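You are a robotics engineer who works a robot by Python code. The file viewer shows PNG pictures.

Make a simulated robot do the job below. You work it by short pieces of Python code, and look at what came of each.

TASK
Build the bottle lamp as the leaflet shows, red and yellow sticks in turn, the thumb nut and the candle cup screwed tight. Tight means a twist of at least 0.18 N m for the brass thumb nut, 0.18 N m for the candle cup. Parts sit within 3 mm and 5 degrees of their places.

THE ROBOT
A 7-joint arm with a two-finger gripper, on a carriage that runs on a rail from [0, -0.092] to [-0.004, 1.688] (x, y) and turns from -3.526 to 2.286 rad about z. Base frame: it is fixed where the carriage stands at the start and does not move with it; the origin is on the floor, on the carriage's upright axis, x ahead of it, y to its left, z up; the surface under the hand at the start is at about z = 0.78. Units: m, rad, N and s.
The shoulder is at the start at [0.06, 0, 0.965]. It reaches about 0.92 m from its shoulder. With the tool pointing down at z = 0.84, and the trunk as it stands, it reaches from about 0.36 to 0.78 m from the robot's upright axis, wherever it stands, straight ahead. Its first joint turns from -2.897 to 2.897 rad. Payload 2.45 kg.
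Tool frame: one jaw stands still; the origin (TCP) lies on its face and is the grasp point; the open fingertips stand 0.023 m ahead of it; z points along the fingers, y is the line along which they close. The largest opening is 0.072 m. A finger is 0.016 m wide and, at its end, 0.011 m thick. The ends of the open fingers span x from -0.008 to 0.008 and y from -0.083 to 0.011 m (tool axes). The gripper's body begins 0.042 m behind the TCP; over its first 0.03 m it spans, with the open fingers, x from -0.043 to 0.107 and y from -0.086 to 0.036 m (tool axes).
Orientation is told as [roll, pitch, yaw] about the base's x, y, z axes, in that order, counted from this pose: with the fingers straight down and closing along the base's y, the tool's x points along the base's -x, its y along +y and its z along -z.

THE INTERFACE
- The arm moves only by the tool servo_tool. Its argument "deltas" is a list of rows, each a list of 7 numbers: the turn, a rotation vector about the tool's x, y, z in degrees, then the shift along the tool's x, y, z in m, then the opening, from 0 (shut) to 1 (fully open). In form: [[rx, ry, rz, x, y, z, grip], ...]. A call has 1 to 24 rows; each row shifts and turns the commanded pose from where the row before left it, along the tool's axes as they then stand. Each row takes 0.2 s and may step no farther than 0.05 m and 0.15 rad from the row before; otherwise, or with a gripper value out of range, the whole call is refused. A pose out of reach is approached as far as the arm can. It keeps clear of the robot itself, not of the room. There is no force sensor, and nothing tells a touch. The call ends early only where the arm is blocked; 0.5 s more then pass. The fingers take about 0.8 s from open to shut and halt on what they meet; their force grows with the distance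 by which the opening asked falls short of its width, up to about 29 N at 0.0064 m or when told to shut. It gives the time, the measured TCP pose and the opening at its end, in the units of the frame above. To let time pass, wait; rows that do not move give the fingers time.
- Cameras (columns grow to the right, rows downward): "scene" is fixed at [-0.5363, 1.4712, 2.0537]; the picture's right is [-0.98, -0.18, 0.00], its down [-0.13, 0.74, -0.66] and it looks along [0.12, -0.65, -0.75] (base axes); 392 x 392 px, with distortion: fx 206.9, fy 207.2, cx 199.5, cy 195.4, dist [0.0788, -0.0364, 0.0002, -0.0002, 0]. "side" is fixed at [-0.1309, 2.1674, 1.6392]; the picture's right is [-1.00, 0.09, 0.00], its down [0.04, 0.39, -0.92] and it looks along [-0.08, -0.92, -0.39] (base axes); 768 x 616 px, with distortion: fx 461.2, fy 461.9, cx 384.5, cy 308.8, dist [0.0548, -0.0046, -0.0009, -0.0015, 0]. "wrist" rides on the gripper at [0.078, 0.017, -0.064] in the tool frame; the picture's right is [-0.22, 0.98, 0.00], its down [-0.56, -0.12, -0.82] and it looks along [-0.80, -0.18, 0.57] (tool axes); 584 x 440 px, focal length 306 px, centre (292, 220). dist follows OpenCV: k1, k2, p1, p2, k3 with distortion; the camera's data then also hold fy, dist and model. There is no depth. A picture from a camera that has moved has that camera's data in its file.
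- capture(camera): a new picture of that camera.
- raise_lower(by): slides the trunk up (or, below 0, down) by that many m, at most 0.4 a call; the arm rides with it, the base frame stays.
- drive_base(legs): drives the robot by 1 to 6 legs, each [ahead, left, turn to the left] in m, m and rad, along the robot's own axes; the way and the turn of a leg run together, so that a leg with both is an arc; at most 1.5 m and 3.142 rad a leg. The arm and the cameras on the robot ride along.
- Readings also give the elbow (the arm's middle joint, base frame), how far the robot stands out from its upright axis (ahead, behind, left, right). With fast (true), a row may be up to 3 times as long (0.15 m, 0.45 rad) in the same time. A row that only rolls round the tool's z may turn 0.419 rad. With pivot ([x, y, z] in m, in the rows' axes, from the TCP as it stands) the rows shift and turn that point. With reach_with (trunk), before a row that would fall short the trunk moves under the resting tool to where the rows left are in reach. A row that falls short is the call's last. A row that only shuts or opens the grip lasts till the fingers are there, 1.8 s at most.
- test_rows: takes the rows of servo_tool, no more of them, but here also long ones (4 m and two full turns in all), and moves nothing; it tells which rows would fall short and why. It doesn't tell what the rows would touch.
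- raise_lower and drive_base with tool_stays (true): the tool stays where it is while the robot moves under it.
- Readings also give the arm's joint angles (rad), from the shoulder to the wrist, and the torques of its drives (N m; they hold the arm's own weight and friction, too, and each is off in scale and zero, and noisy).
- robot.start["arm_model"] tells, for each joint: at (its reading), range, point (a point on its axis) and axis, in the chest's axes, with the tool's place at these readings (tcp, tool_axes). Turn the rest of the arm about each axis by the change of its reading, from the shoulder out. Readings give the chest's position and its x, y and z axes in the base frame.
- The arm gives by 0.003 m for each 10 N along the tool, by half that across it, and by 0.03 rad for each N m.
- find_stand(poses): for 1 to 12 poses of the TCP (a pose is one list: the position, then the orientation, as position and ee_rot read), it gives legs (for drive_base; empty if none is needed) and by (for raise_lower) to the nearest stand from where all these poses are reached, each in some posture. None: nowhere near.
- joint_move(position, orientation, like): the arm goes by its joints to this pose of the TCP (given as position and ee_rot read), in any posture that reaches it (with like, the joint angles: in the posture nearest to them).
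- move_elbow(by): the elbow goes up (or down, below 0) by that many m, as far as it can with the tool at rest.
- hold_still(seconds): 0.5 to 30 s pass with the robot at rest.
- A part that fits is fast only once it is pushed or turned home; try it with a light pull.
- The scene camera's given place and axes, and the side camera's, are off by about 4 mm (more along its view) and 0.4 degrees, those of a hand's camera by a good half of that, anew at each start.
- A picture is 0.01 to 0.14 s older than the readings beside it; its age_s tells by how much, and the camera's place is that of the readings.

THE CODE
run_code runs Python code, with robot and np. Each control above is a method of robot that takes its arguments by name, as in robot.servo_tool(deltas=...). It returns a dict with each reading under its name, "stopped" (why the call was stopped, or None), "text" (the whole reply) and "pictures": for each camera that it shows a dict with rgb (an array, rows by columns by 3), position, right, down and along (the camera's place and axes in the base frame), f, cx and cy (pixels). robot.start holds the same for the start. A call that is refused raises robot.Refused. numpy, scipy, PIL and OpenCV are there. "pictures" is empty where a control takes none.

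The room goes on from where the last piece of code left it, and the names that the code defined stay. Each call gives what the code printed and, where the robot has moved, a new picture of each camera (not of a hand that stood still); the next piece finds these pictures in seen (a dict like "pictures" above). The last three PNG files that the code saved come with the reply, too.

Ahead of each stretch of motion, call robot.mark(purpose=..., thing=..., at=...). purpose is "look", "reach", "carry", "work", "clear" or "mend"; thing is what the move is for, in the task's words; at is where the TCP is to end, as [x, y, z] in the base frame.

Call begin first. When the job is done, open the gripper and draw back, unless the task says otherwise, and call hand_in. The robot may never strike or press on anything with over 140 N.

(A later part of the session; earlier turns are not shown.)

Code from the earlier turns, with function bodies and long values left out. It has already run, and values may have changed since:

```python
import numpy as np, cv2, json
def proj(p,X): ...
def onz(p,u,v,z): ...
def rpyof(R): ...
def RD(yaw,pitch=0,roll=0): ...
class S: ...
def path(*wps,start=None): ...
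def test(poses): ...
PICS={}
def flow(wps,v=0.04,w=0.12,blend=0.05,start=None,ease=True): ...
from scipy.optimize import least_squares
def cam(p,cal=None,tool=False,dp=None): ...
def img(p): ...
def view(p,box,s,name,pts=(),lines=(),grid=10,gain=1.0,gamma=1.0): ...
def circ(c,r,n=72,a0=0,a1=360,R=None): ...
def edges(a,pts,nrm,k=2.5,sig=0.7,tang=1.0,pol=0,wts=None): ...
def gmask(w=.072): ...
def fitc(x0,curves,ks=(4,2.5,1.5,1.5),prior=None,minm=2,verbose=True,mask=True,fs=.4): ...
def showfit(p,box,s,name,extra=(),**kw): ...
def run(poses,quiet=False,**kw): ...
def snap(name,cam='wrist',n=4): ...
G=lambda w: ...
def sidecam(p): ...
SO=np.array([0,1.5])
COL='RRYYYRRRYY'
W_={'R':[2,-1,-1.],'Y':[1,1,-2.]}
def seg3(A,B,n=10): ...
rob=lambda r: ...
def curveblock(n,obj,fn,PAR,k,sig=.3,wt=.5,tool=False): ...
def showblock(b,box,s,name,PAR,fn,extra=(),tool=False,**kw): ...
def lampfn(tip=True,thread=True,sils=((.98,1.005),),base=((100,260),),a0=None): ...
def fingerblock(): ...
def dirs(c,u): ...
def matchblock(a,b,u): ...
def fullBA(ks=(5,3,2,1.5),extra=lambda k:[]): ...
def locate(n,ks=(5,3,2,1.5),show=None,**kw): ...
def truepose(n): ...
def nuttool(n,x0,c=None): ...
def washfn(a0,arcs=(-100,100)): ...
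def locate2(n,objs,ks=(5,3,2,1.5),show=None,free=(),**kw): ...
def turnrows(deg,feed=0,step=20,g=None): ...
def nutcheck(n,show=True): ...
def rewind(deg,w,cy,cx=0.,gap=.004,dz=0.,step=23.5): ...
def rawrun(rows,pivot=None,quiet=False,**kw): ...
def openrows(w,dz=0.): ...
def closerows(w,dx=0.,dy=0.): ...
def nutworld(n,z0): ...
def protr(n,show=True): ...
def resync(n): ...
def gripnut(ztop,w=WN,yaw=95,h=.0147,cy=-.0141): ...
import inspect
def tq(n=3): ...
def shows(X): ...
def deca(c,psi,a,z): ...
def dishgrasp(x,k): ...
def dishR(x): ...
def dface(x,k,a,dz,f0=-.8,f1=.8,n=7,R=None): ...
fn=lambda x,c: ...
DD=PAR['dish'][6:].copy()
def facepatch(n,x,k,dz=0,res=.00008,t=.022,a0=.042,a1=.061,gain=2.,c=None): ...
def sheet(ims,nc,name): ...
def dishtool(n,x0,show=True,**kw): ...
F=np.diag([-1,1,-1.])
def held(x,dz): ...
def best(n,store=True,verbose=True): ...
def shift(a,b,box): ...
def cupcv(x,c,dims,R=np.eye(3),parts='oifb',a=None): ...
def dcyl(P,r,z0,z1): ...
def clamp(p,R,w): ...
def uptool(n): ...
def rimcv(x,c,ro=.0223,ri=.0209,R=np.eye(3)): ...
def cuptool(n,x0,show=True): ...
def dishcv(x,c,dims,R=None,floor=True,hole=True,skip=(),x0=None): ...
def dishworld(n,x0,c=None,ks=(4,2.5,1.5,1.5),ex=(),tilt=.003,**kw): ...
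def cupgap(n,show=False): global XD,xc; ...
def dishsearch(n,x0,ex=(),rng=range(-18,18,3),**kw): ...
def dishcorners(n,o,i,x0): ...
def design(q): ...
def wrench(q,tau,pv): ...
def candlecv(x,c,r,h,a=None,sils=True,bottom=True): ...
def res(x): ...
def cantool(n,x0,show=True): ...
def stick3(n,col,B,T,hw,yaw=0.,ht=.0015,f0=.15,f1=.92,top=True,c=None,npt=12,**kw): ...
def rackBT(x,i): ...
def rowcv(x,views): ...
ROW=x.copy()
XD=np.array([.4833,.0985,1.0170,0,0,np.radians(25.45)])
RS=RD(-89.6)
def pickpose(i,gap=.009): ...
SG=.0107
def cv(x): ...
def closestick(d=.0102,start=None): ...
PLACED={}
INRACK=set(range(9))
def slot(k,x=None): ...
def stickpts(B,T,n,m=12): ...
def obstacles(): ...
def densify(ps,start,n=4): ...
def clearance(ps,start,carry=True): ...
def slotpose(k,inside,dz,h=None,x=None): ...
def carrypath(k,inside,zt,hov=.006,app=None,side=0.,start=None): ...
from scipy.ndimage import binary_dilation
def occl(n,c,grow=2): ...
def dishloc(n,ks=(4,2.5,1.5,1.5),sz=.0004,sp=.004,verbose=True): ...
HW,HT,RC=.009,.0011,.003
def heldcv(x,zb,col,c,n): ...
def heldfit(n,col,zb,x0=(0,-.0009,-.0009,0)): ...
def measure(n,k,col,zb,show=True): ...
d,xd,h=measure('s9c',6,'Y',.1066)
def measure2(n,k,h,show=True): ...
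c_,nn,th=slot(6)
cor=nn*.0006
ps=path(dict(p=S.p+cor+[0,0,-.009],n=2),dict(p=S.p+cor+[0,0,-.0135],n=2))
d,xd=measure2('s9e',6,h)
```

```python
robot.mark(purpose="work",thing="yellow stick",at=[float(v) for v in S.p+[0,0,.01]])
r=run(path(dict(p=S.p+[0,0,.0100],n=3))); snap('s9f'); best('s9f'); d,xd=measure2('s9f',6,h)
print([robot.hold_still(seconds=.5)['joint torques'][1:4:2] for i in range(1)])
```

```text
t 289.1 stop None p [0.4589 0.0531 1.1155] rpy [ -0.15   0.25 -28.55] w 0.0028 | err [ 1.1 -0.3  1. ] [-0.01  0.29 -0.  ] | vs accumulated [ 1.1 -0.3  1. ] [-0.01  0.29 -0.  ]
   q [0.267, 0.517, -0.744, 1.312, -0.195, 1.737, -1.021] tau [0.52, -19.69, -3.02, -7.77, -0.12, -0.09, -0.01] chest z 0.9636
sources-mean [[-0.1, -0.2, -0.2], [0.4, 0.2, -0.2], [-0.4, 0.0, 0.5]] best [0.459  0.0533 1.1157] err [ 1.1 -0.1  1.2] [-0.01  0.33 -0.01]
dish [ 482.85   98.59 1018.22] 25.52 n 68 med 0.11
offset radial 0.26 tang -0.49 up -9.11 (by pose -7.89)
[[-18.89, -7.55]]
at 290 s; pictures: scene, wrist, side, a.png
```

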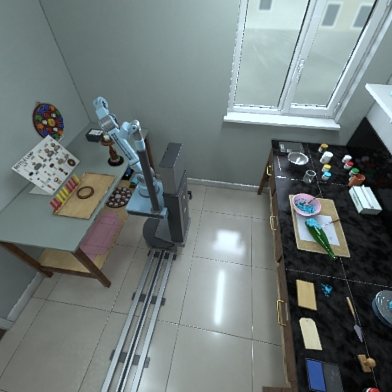

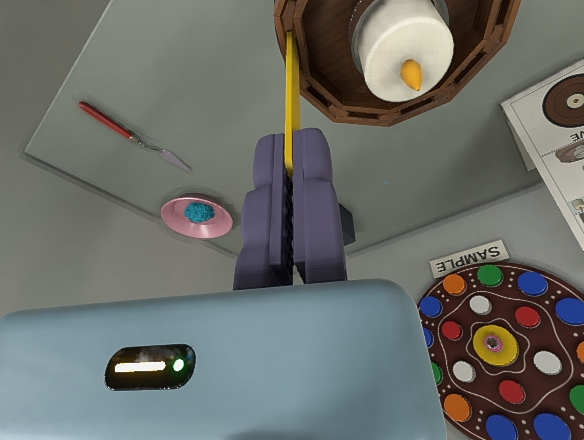

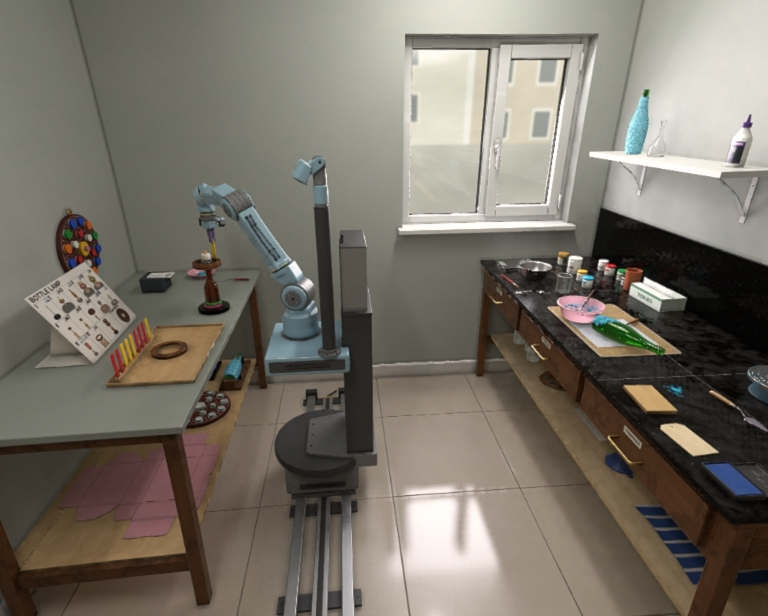

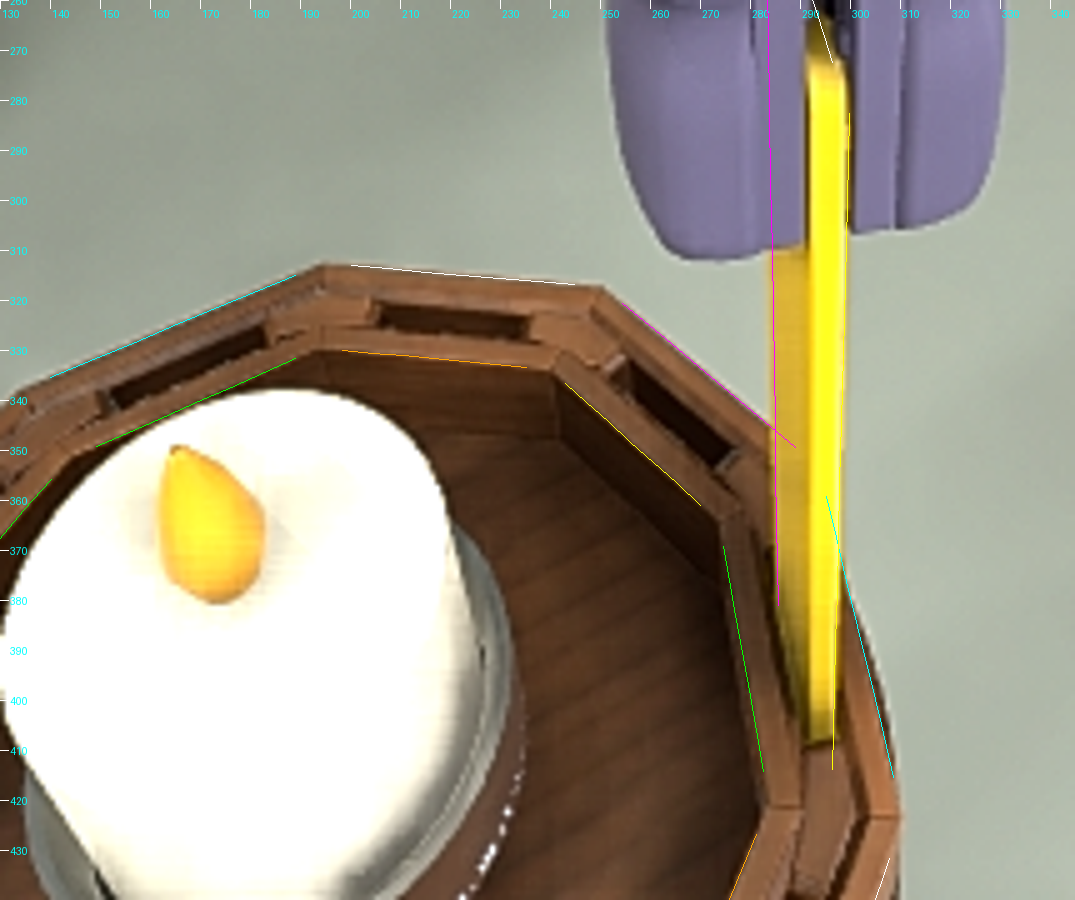

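```python
r=run(path(dict(p=S.p+[0,0,-.0055],n=2))); snap('s9g'); best('s9g'); d,xd=measure2('s9g',6,h,show=False)
robot.mark(purpose="clear",thing="yellow stick",at=[float(v) for v in S.p+[0,0,.03]])
def letgo(up=.0008):
    return path(dict(p=S.p+[0,0,up],g=G(.0065),n=1),dict(g=G(.009),n=1),dict(p=S.p+[0,0,up]+S.R@[0,.0075,0],g=G(.018),n=2))
r=run(letgo()); snap('s9h'); m,Rm=best('s9h'); xd=dishloc('s9h'); c=cam('s9h'); c_,nn,th=slot(6,xd)
view('s9h',(240,220,400,440),5,'a.png',gain=1.3,lines=[proj(c,X) for _,_,X,o in stick3('s9h','Y',c_-[0,0,.016],c_+[0,0,.087],HW,yaw=np.radians(th),ht=HT,f0=0.15,f1=1)])
```

```text
t 290.4 stop None p [0.4587 0.0528 1.1132] rpy [ -0.11   0.04 -28.55] w 0.0028 | err [ 0.9 -0.5  4.2] [-0.08  0.08 -0.  ] | vs accumulated [ 0.9 -0.5  4.2] [-0.08  0.08 -0.  ]
   q [0.264, 0.515, -0.744, 1.33, -0.183, 1.712, -1.014] tau [0.5, -18.73, -2.47, -6.56, -0.14, -0.15, 0.01] chest z 0.9637
sources-mean [[0.5, -0.8, 0.7], [-0.2, 1.0, -0.1], [-0.4, -0.3, -0.8]] best [0.4582 0.0536 1.1125] err [0.4 0.2 3.5] [-0.1   0.12 -0.02]
dish [ 482.36   98.74 1018.88] 25.46 n 65 med 0.11
offset radial 0.22 tang -0.33 up -13.02 (by pose -11.14)
t 292.1 stop None p [0.463  0.0602 1.1116] rpy [ -0.1    0.11 -28.46] w 0.0178 | err [1.5 0.2 1.8] [-0.04  0.14  0.09] | vs accumulated [1.5 0.2 1.8] [-0.04  0.14  0.09]
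   q [0.23, 0.52, -0.777, 1.333, -0.168, 1.716, -1.014] tau [0.89, -19.41, -2.72, -7.15, -0.24, -0.1, -0.01] chest z 0.964
sources-mean [[-0.4, -0.1, 0.1], [1.0, 0.3, -0.6], [-0.7, -0.3, 0.7]] best [0.4633 0.0603 1.1115] err [1.9 0.3 1.7] [-0.1   0.13  0.02]
dish [ 482.65   99.   1018.23] 25.44 n 70 med 0.1
at 292 s; pictures: scene, wrist, side, a.png
```

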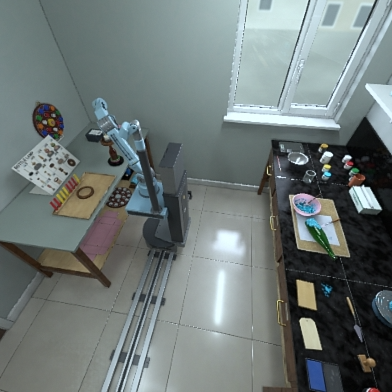

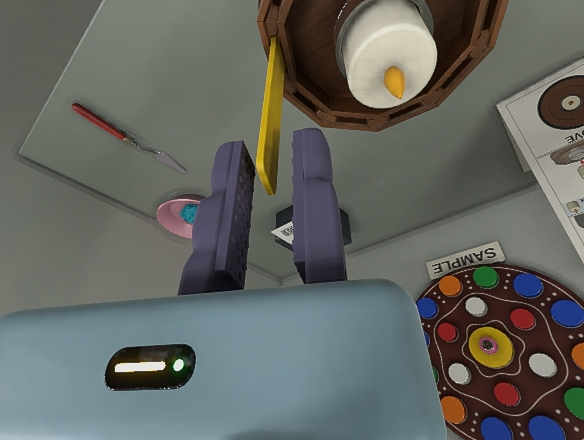

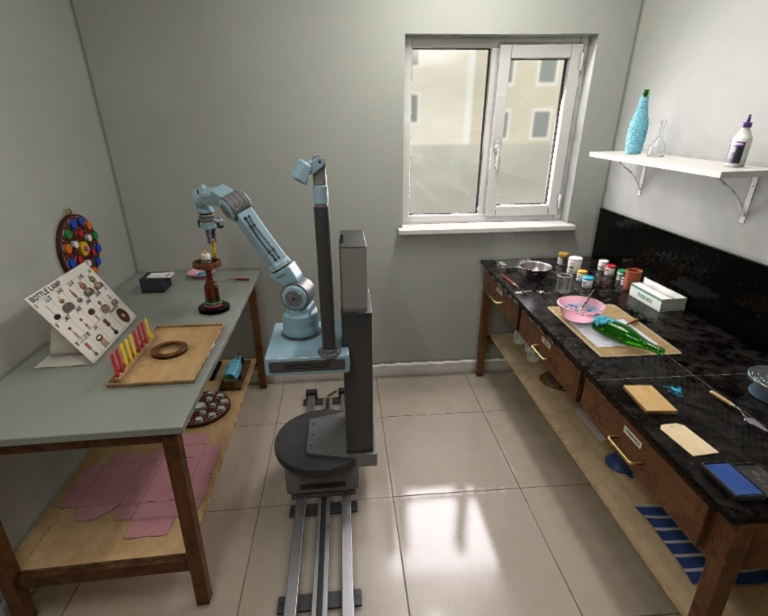

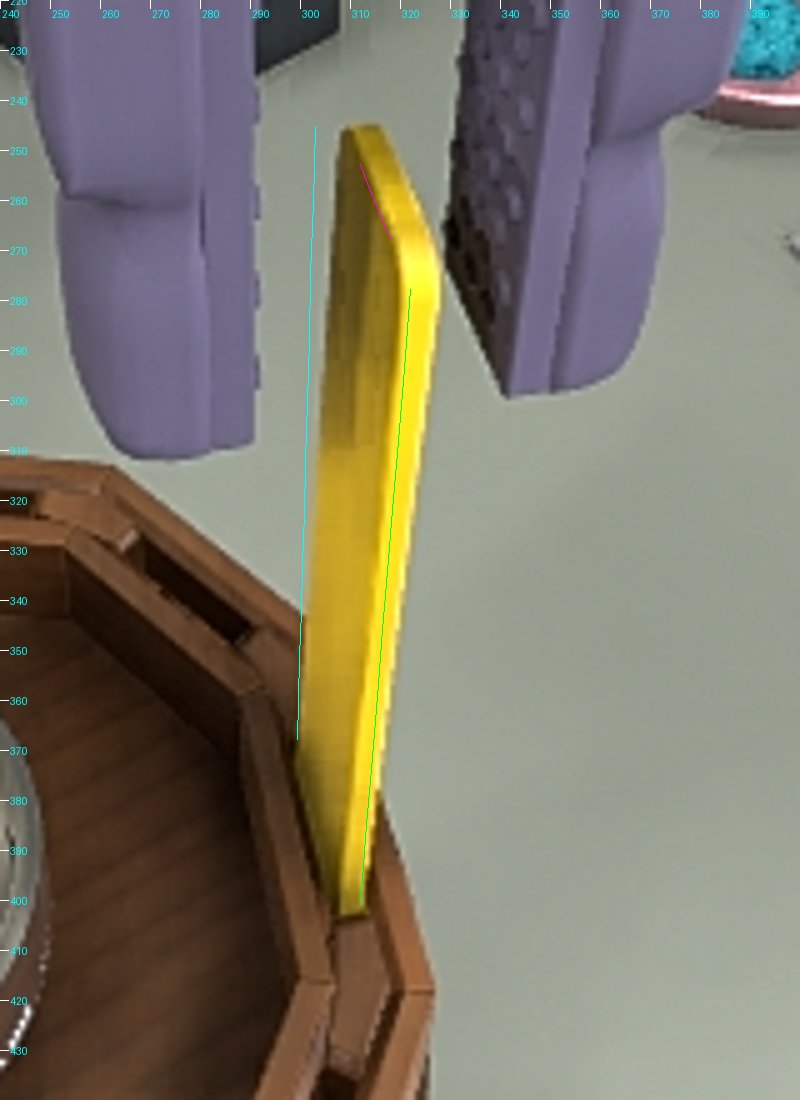

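```python
PLACED[6]='Y'; HS=np.array([0,-.0008,.110]); XD[:2]=[.4828,.0986]; XD[2]=1.0172
def fetchpath(i):
    a=pickpose(i,SG); y0=(np.degrees(rpyof(S.R))[2]+260)%360-260
    d=a-S.p; d[2]=0; d/=np.linalg.norm(d); L=max(.03,.085-(S.p-XD[:3])[:2]@d[:2])
    ps=flow([dict(p=S.p+[0,0,.042],b=.012),dict(p=S.p+d*L+[0,0,.045],R=RD(y0+(-89.6-y0)*.25),b=.04),dict(p=a+[0,0,.07],R=RS,g=G(.018),b=.03),dict(p=a+[0,0,.028])],v=.044,w=.135)
    ps+=flow([dict(p=a)],v=.016,start=ps[-1]); return ps
def fetch(i,go=True):
    ps=fetchpath(i); INRACK.discard(i); cl=clearance(ps,(S.p,S.R,S.g),carry=False).reshape(-1,4,3).min(1)*1000; print(len(ps),cl.round(0).T.astype(int).tolist())
    if not go: INRACK.add(i); return
    robot.mark(purpose="reach",thing=("yellow" if COL[i]=='Y' else "red")+" stick",at=[float(v) for v in pickpose(i,0)])
    r=run(ps,quiet=True)
    if r['stopped']: return r
    e=np.array(r['position'])-S.p; print('arrival err',(e*1000).round(1))
    r=run(closestick(.0112+.5*float(np.clip(e[0]-.0003,-.002,.002)))); n='s%db'%i; snap(n); m,Rm=best(n); ZB[i]=m[2]-.7857; print('zb',ZB[i],'x off',(m-pickpose(i,0))*1000)
    view(n,(255,230,365,440),4,'b.png',gain=1.5); return r
ZB={}
r=fetch(8)
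view('s8b',(265,320,315,420),12,'a.png',gain=2.2)
```

```text
17 [[7, 12, 29, 58, 95, 107, 125, 154, 190, 150, 112, 77, 39, 24, 21, 20, 20], [31, 46, 59, 59, 66, 85, 102, 115, 136, 166, 201, 240, 277, 295, 295, 295, 296], [75, 96, 113, 113, 101, 91, 91, 104, 122, 138, 166, 202, 238, 257, 257, 257, 257]]
arrival err [ 1.3 -1.7  0.4]
t 297.3 stop None p [0.645  0.4273 0.8956] rpy [ -0.26  -0.17 -89.53] w 0.0029 | err [ 1.2 -1.6 -0.4] [-0.17  0.26  0.07] | vs accumulated [ 1.2 -1.6 -0.4] [-0.17  0.26  0.07]
   q [-0.579, 0.97, -1.0, 1.459, 0.445, 1.398, 0.618] tau [0.52, -23.9, -6.28, -5.07, -0.19, 0.08, -0.01] chest z 0.9656
sources-mean [[-0.2, -0.1, -0.2], [0.3, -0.1, 0.0], [-0.1, 0.2, 0.2]] best [0.6451 0.4274 0.8959] err [ 1.4 -1.5 -0.1] [-0.2   0.27  0.02]
zb 0.11015047401347133 x off [ 0.3784 -1.4597 -0.1495]
at 297 s; pictures: scene, wrist, side, b.png, a.png
```

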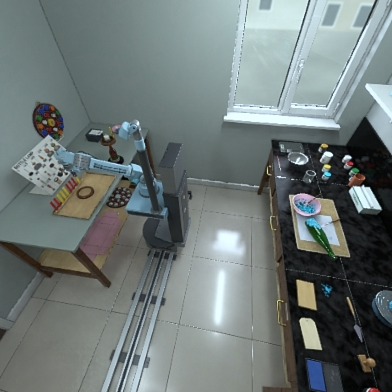

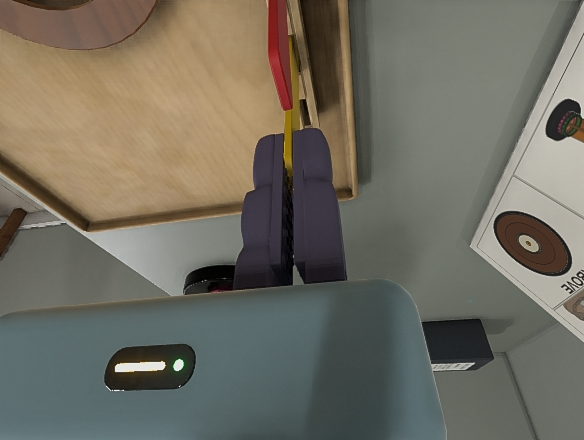

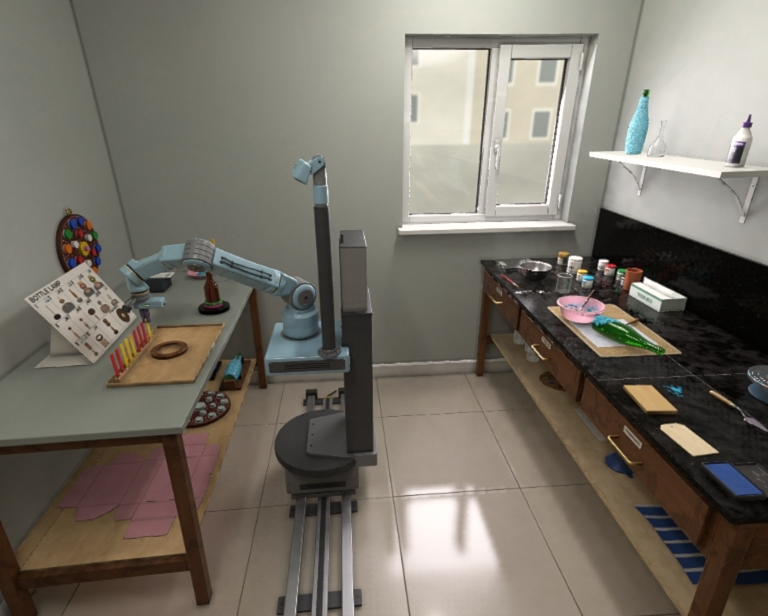

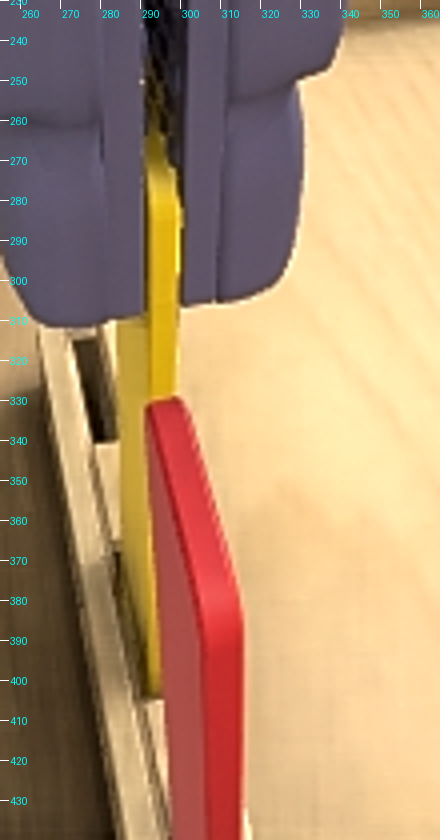

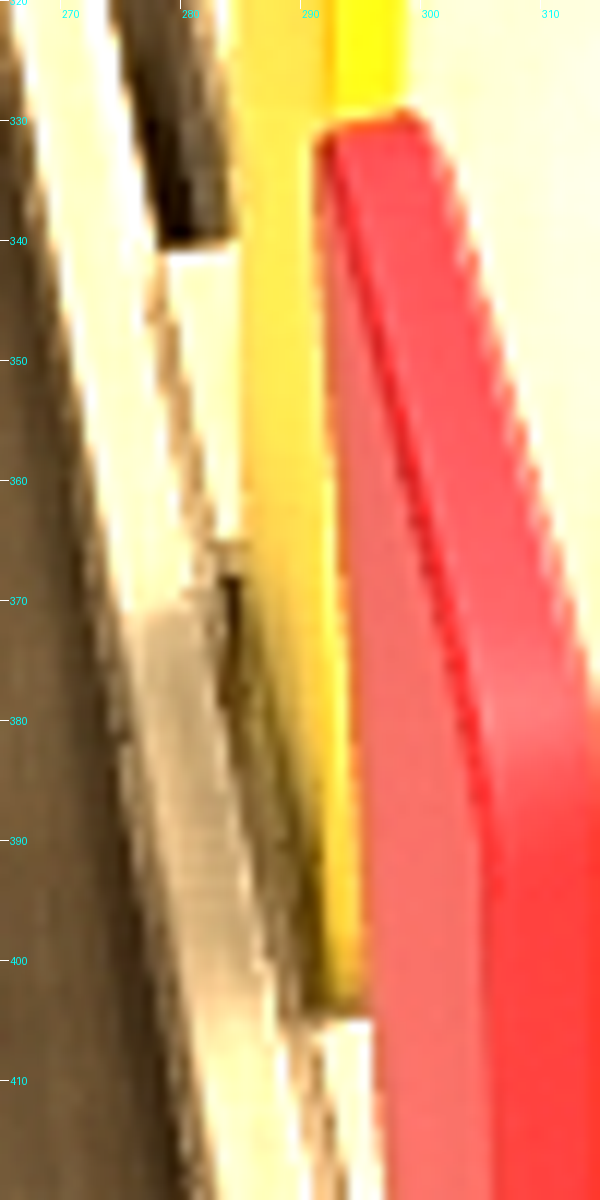

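```python
c=cam('s8b')
for z in (.800,.802,.804,.806): print(z,(onz(c,294,404.7,z)-onz(c,282,340.7,z))*1000)
c=cam('h1'); A=onz(c,233,267.7,.786); print(A,[ (z,proj(c,[A[0],A[1],z]).round(1)) for z in (.802,.804,.806)],'seen (229.5,244)')
for zt in (1.04,1.055,1.075):
    ps=carrypath(8,False,zt,hov=.005); cl=clearance(ps,(S.p,S.R,S.g)); print(zt,len(ps),(cl.reshape(-1,4,3).min(1)*1000).round(0).T.astype(int).tolist())
```

```text
0.8 [ 0.52   36.7155  0.    ]
0.802 [ 0.5137 36.2705  0.    ]
0.804 [ 0.5074 35.8254  0.    ]
0.806 [ 0.5011 35.3803  0.    ]
[0.6348 0.7295 0.786 ] [(0.802, array([229.9, 248.3])), (0.804, array([229.5, 245.7])), (0.806, array([229.1, 243.1]))] seen (229.5,244)
1.04 15 [[18, 18, 23, 46, 80, 115, 153, 191, 165, 144, 121, 83, 51, 41, 41], [293, 292, 276, 243, 212, 184, 160, 142, 118, 86, 52, 26, 21, 26, 29], [254, 254, 237, 205, 176, 153, 138, 112, 79, 48, 25, 23, 23, 9, 5]]
1.055 16 [[18, 18, 22, 43, 75, 108, 144, 182, 179, 159, 142, 106, 71, 46, 41, 41], [293, 292, 278, 247, 218, 193, 169, 152, 132, 102, 73, 43, 23, 22, 29, 29], [254, 254, 240, 209, 182, 160, 146, 124, 94, 64, 44, 37, 39, 29, 9, 5]]
1.075 17 [[18, 18, 22, 41, 71, 103, 139, 176, 191, 173, 158, 124, 88, 56, 46, 41, 41], [293, 292, 280, 250, 223, 199, 177, 162, 143, 114, 89, 62, 39, 34, 30, 29, 29], [254, 254, 241, 212, 187, 167, 154, 134, 104, 77, 61, 56, 57, 58, 29, 9, 5]]
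at 297 s; pictures: none, as the robot has not moved
```

```python
snap('S8a','side',n=12)
ps=carrypath(8,False,1.05,hov=.005)
robot.mark(purpose="carry",thing="yellow stick",at=[float(v) for v in ps[-1][0]-[0,0,.021]])
r=run(ps[:7]); rest=ps[7:]; snap('s8m'); m,Rm=best('s8m'); snap('S8b','side',n=16)
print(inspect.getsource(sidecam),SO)
cs=sidecam(PICS['S8b']); P=[m+Rm@[0,-.001,z] for z in (.023,.1066,.110)]; uv=proj(cs,np.array(P))+SO; print(uv)
u,v=uv[1]; box=(int(u)-30,int(v)-35,int(u)+30,int(v)+45)
view(PICS['S8b']['rgb'],box,12,'a.png',gain=1.5,pts=[uv,proj(cs,np.array([rackBT(ROW,i)[1] for i in range(8)]))+SO])
xs=heldfit('s8m','Y',.110); showfit('s8m',(270,300,320,430),8,'b.png')
```

```text
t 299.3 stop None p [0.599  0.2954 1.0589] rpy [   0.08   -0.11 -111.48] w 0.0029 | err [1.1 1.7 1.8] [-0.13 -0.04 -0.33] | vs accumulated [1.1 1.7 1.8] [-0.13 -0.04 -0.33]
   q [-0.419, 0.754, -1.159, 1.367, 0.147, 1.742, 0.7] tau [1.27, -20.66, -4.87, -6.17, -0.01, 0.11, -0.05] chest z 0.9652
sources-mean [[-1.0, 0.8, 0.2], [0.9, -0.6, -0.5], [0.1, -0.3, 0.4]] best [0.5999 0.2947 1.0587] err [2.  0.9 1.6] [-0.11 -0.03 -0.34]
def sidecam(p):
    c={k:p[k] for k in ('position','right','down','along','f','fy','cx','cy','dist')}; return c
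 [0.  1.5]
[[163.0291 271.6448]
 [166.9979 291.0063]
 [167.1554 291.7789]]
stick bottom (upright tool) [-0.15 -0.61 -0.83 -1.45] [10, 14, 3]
at 299 s; pictures: scene, wrist, side, a.png, b.png
```

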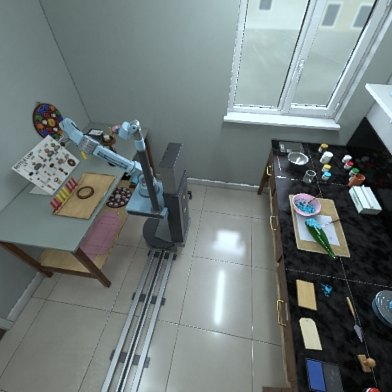

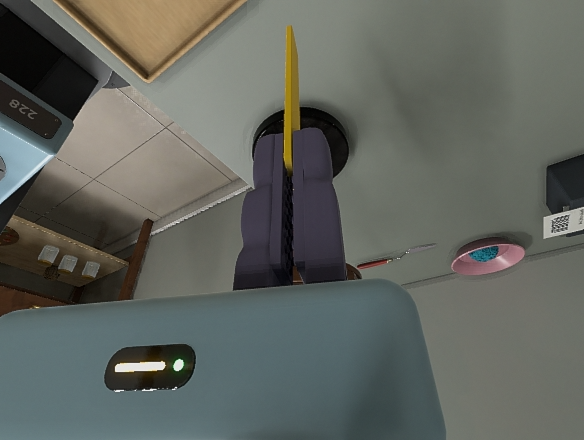

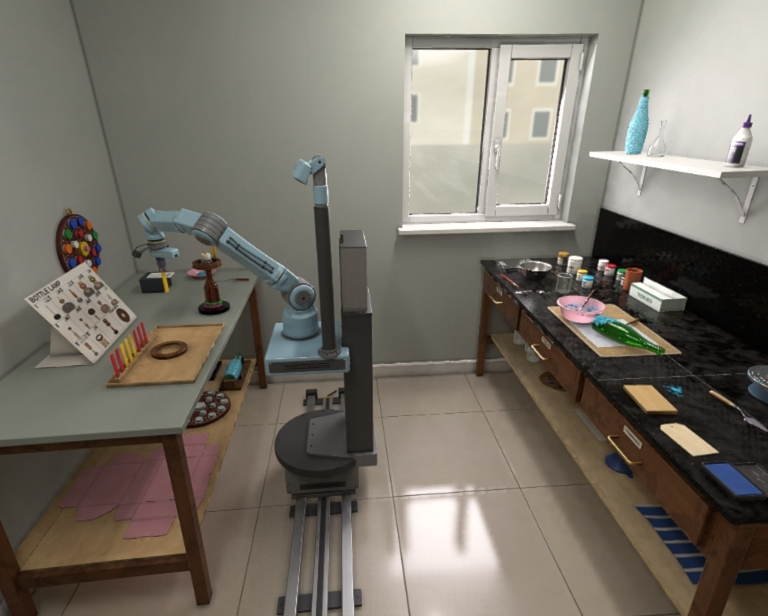

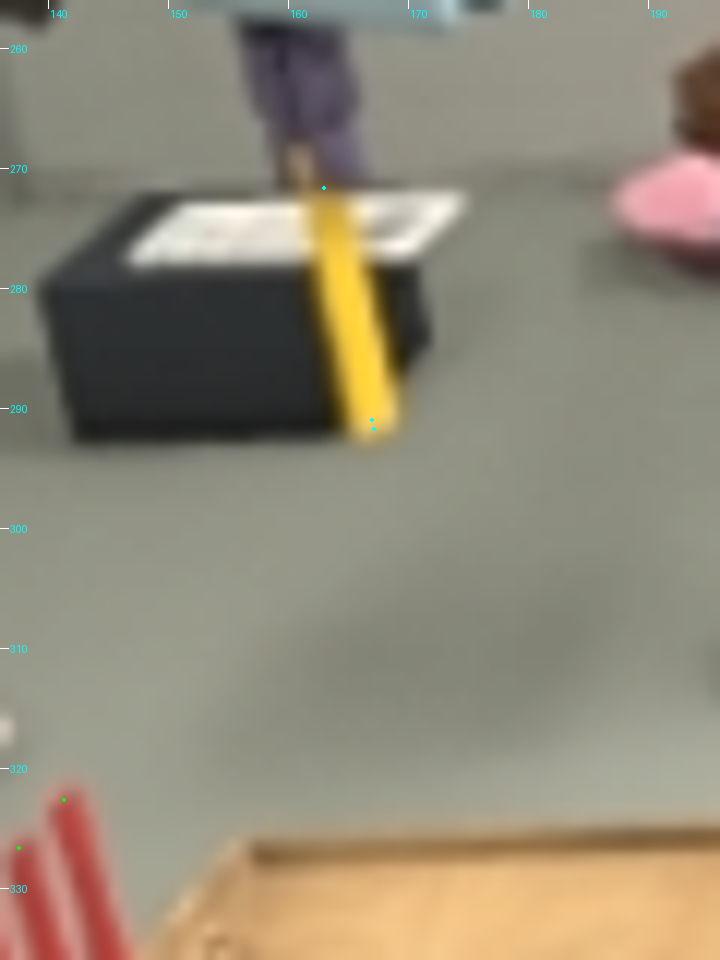

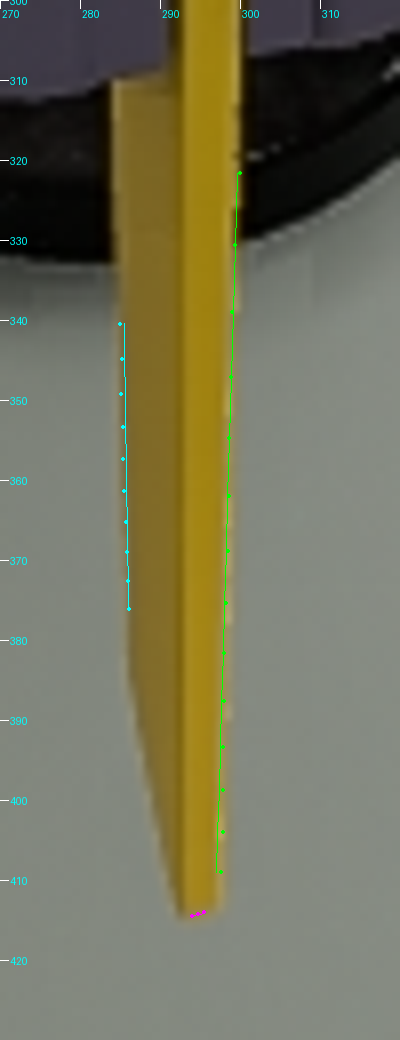

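```python
HT=.00125
r=run(rest); snap('s8c'); best('s8c'); d,xd,h=measure('s8c',8,'Y',ZB[8])
```

```text
t 301.5 stop None p [0.5176 0.0631 1.1343] rpy [  -0.26   -0.04 -136.51] w 0.0029 | err [-1.2  2.5  2.1] [0.16 0.21 0.04] | vs accumulated [-1.2  2.5  2.1] [0.16 0.21 0.04]
   q [0.134, 0.766, -1.166, 1.051, -0.017, 2.093, 0.602] tau [0.62, -22.13, -4.8, -5.91, -0.22, 0.13, -0.03] chest z 0.9658
sources-mean [[-1.0, 0.5, 0.1], [0.9, -0.5, 0.2], [0.1, -0.1, -0.4]] best [0.5186 0.0626 1.1343] err [-0.2  1.9  2.1] [0.11 0.18 0.02]
dish [ 483.91   98.68 1018.7 ] 25.47 n 61 med 0.09
stick bottom (upright tool) [-0.24 -0.71 -0.72 -0.8 ] [10, 14, 3]
offset radial -2.54 tang 0.46 up 5.41 yaw -0.00
at 302 s; pictures: scene, wrist, side, a.png
```

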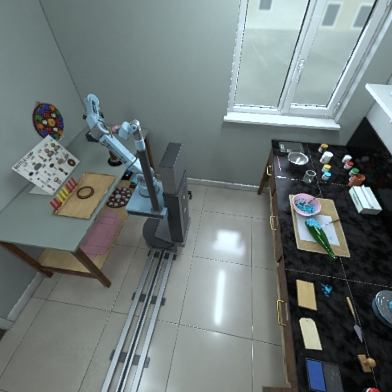

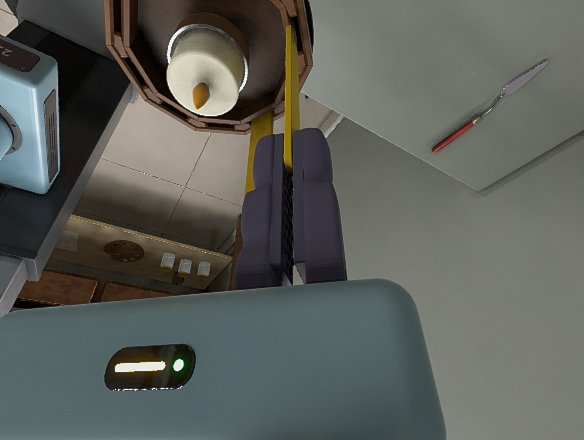

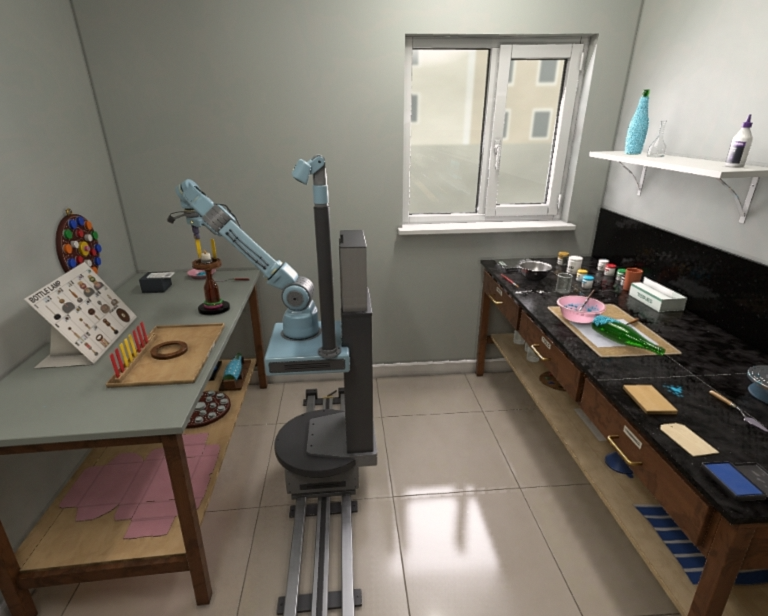

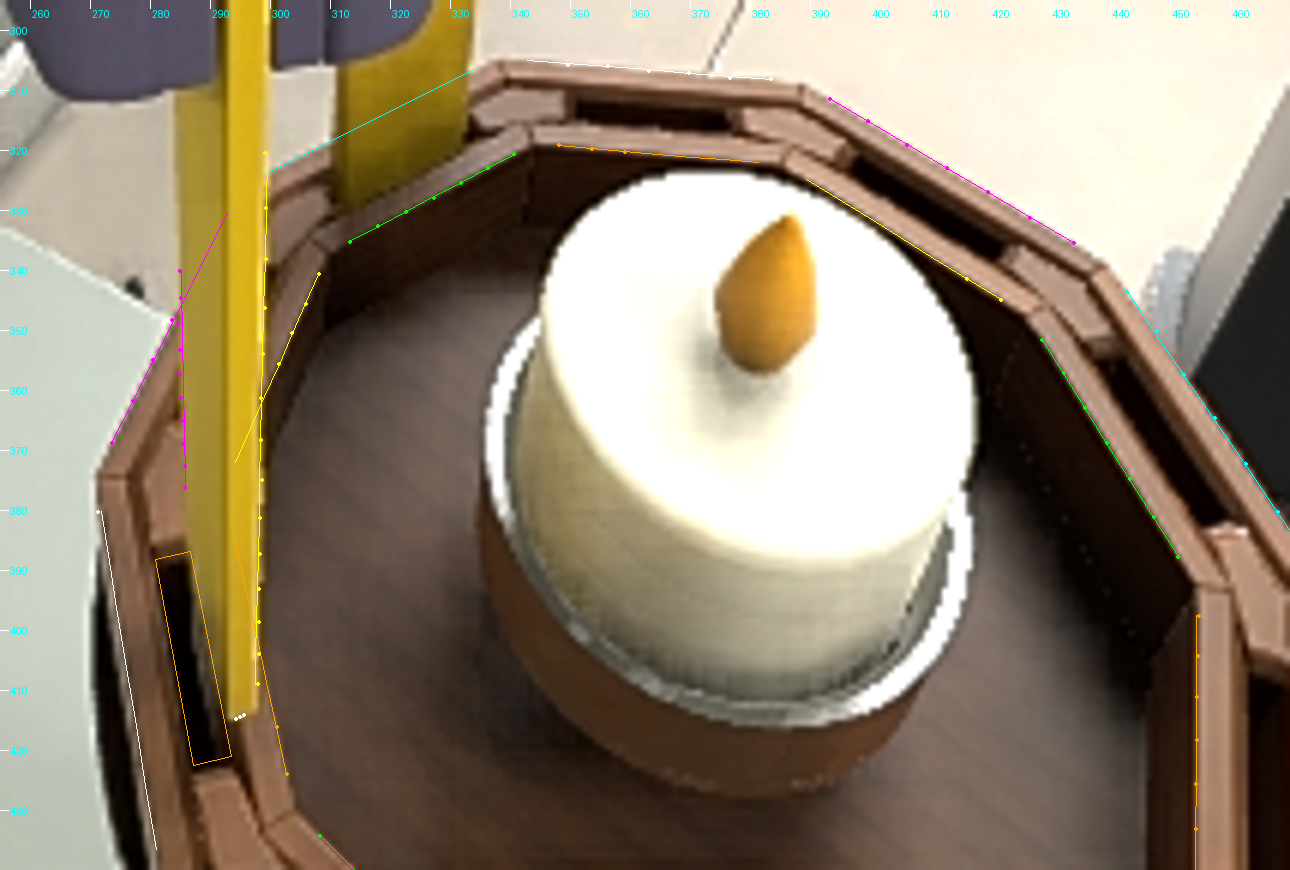

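```python
def approach(i,k,d,gain=.85):
    col=COL[i]; cor=-gain*np.array([d[0],d[1],0]); dz=max(.001,d[2]-.0015)
    r=run(path(dict(p=S.p+cor+[0,0,-dz],n=2)),quiet=True); n='s%dd'%i; snap(n); best(n)
    return measure(n,k,col,ZB[i])
def insert(i,k,d,h,gain=.6):
    c_,nn,th=slot(k); cor=-gain*np.array([d[0],d[1],0]); dep=d[2]+.0172+.0012
    t0=S.last['joint torques'][1]
    ps=path(dict(p=S.p+cor+[0,0,-.002],n=1),dict(p=S.p+cor+[0,0,-dep+.004],n=2),dict(p=S.p+cor+[0,0,-dep],n=2))
    r=run(ps,quiet=True); n='s%de'%i; snap(n); best(n); print('J2',t0,'->',r['joint torques'][1],'w',r['gripper_width'])
    return measure2(n,k,h)
d,xd,h=approach(8,8,d)
c_,nn,th=slot(8)
if abs(d@nn)<.0012: d,xd=insert(8,8,d,h)
```

```text
sources-mean [[-2.0, 0.4, -0.6], [1.8, 0.1, 0.8], [0.3, -0.6, -0.3]] best [0.5195 0.0602 1.1285] err [-0.4  1.4  0.2] [0.05 0.28 0.01]
dish [ 483.37   98.25 1017.8 ] 25.48 n 66 med 0.1
stick bottom (upright tool) [-0.35 -0.69 -0.7  -0.96] [10, 14, 3]
offset radial -0.17 tang 0.11 up 0.51 yaw -0.03
sources-mean [[-1.1, -0.1, 0.3], [0.6, 0.3, 0.5], [0.6, -0.2, -1.0]] best [0.5202 0.0596 1.1117] err [0.2 1.  2.4] [0.   0.14 0.08]
J2 -22.62 -> -21.14 w 0.0029
dish [ 483.83   98.1  1017.84] 25.44 n 64 med 0.1
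offset radial 0.55 tang 0.12 up -16.25 (by pose -15.61)
at 303 s; pictures: scene, wrist, side, a.png
```

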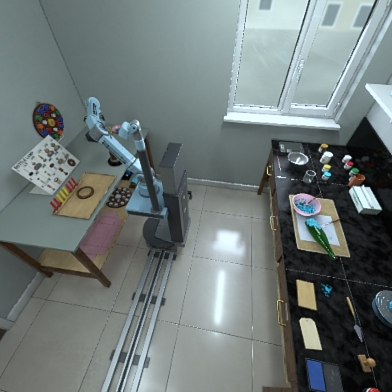

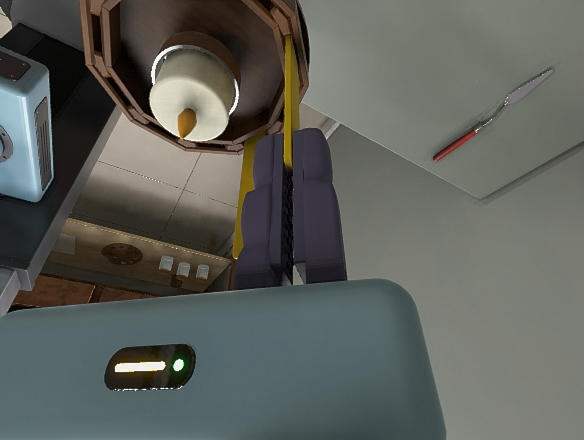

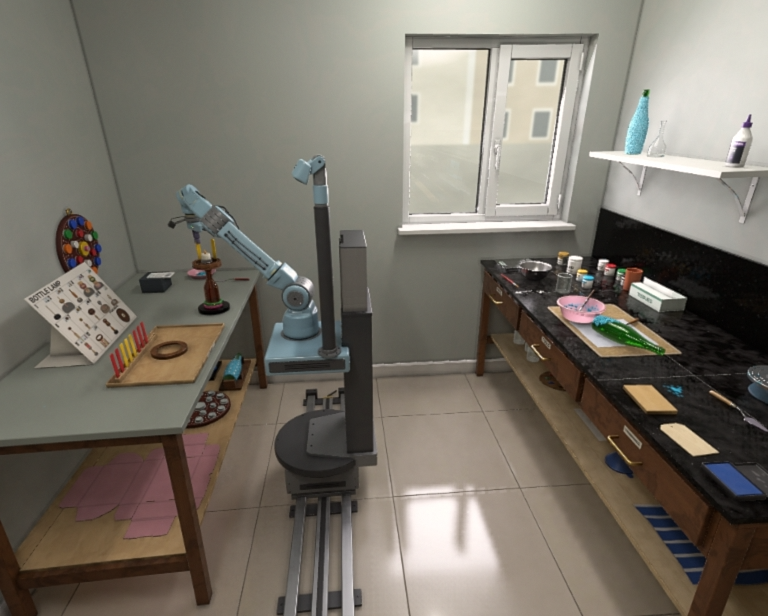

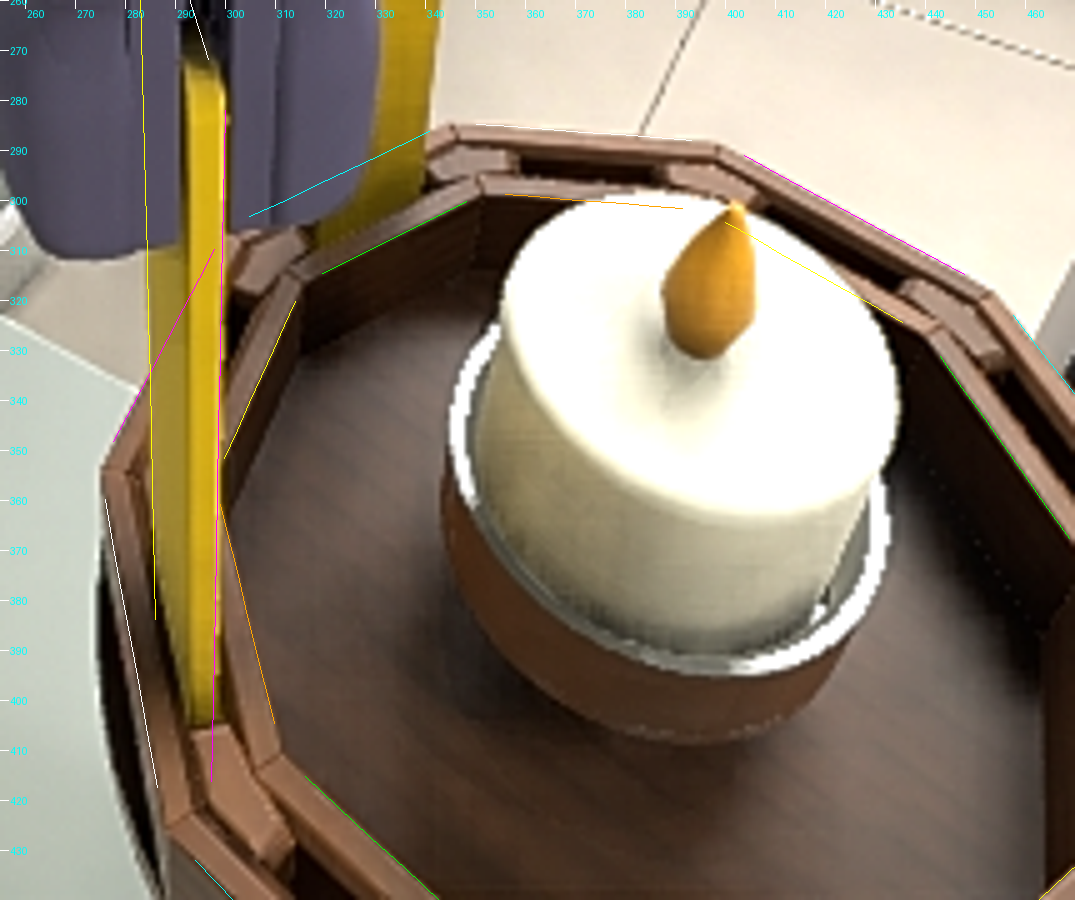

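```python
def leave(i,k):
    robot.mark(purpose="clear",thing=("yellow" if COL[i]=='Y' else "red")+" stick",at=[float(v) for v in S.p+[0,0,.04]])
    r=run(letgo(),quiet=True); n='s%dh'%i; snap(n); m,Rm=best(n); xd=dishloc(n); c=cam(n); c_,nn,th=slot(k,xd); PLACED[k]=COL[i]
    view(n,(240,220,400,440),3.5,'c.png',gain=1.3,lines=[proj(c,X) for _,_,X,o in stick3(n,'Y',c_-[0,0,.016],c_+[0,0,.087],HW,yaw=np.radians(th),ht=HT,f0=0.15,f1=1)])
def plan(k,inside,opts,need=12,**kw):
    for o in opts:
        ps=carrypath(k,inside,hov=.005,**o,**kw); cl=clearance(ps,(S.p,S.R,S.g))*1000; mn=np.array([cl[:,0].min(),cl[:,1].min(),cl[:-12,2].min()])
        print(o,len(ps),mn.round(0))
        if mn.min()>=need: return ps
def carry(i,k,ps):
    robot.mark(purpose="carry",thing=("yellow" if COL[i]=='Y' else "red")+" stick",at=[float(v) for v in ps[-1][0]-[0,0,.021]])
    r=run(ps,quiet=True); n='s%dc'%i; snap(n); best(n); print(r['joint angles'],r['elbow']); return measure(n,k,COL[i],ZB[i])
leave(8,8)
r=fetch(7)
ps=plan(7,False,[dict(zt=z) for z in (1.06,1.075,1.09,1.12)])
test(ps)
```

```text
sources-mean [[-1.6, 0.5, -0.2], [1.4, -0.1, 0.2], [0.2, -0.5, -0.1]] best [0.5258 0.0542 1.1125] err [0.7 1.  2.3] [0.02 0.26 0.08]
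dish [ 483.99   98.59 1018.24] 25.45 n 58 med 0.12
17 [[8, 14, 32, 63, 100, 122, 147, 179, 200, 158, 118, 79, 39, 24, 21, 20, 20], [31, 47, 62, 79, 104, 124, 147, 164, 188, 218, 249, 283, 315, 330, 330, 330, 331], [76, 97, 113, 112, 111, 112, 123, 145, 164, 185, 213, 246, 277, 291, 291, 291, 292]]
arrival err [ 2.1  0.8 -1.2]
t 310.4 stop None p [0.6434 0.4636 0.8955] rpy [ -0.21  -0.3  -89.74] w 0.0031 | err [ 0.3 -1.  -0.5] [-0.3   0.21 -0.14] | vs accumulated [ 0.3 -1.  -0.5] [-0.3   0.21 -0.14]
   q [-0.641, 0.976, -1.0, 1.452, 0.447, 1.401, 0.684] tau [0.8, -23.95, -6.06, -5.2, -0.28, 0.26, -0.04] chest z 0.9654
sources-mean [[-0.3, -1.0, 0.6], [0.2, 0.2, -0.4], [0.1, 1.0, -0.3]] best [0.6438 0.4645 0.8949] err [ 0.7 -0.1 -1.1] [-0.3   0.18 -0.13]
zb 0.1091577812316118 x off [-0.7344 -0.0943 -1.1422]
{'zt': 1.06} 18 [11. 11. 41.]
{'zt': 1.075} 18 [10. 12. 55.]
{'zt': 1.09} 18 [11. 22. 68.]
{'zt': 1.12} 20 [11. 29. 69.]
Traceback (most recent call last):
  File "code166", line 16, in <module>
    test(ps)
    ~~~~^^^^
  File "code3", line 45, in test
    r=robot.test_rows(deltas=rows_for(poses)); print(r['text']); return r
                             ~~~~~~~~^^^^^^^
  File "code3", line 19, in rows_for
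    for (q,Q,g) in poses:
                   ^^^^^
TypeError: 'NoneType' object is not iterable
at 310 s; pictures: scene, wrist, side, c.png, b.png
```

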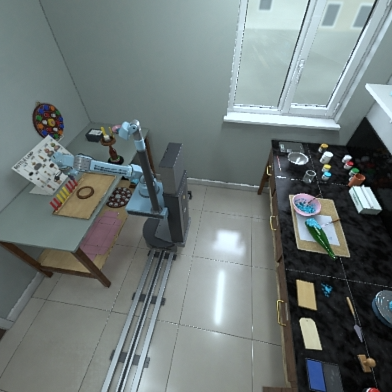

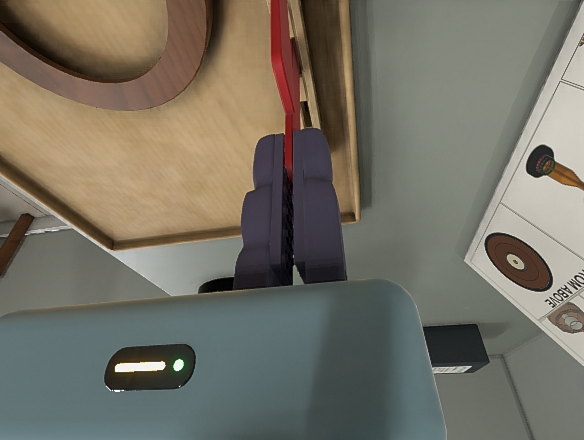

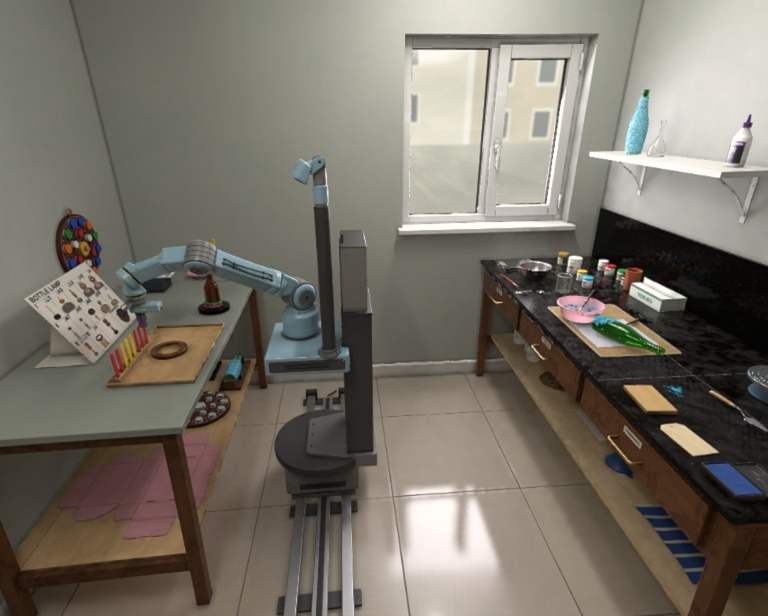

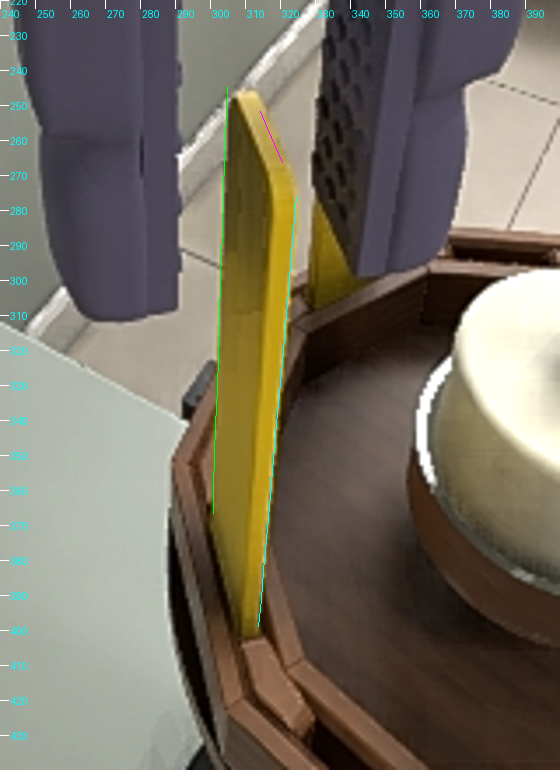

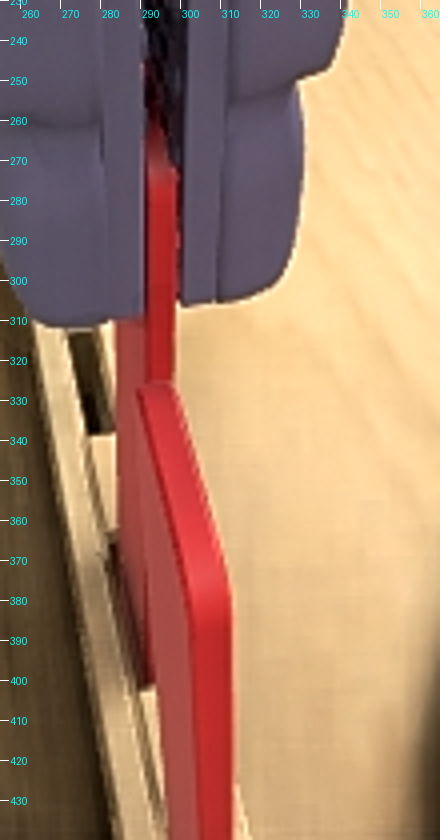

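```python
ps=carrypath(7,False,1.095,hov=.005); cl=clearance(ps,(S.p,S.R,S.g))*1000; print(cl[-24:,0].round(0),cl[:,1].min()); test(ps)
if cl[:,0].min()>10: d,xd,h=carry(7,7,ps)
```

```text
[78. 70. 62. 53. 45. 36. 28. 22. 18. 14. 10. 13. 14. 14. 14. 15. 15. 15. 15. 15. 15. 15. 15. 15.] 26.994074938301292
every row is in reach
sources-mean [[-1.4, 1.2, 0.3], [0.7, -0.8, 0.2], [0.9, -0.4, -0.6]] best [0.4896 0.0472 1.1351] err [0.  0.5 2.9] [-0.22  0.35  0.17]
[0.113, 0.803, -1.333, 1.119, 0.042, 2.133, 1.073] [0.3503, 0.331, 1.2357]
dish [ 483.65   97.92 1018.75] 25.45 n 72 med 0.17
stick bottom (upright tool) [ 0.77 -0.71 -0.9   0.43] [10, 12, 3]
offset radial -0.83 tang -2.16 up 7.18 yaw 0.17
at 315 s; pictures: scene, wrist, side, a.png
```

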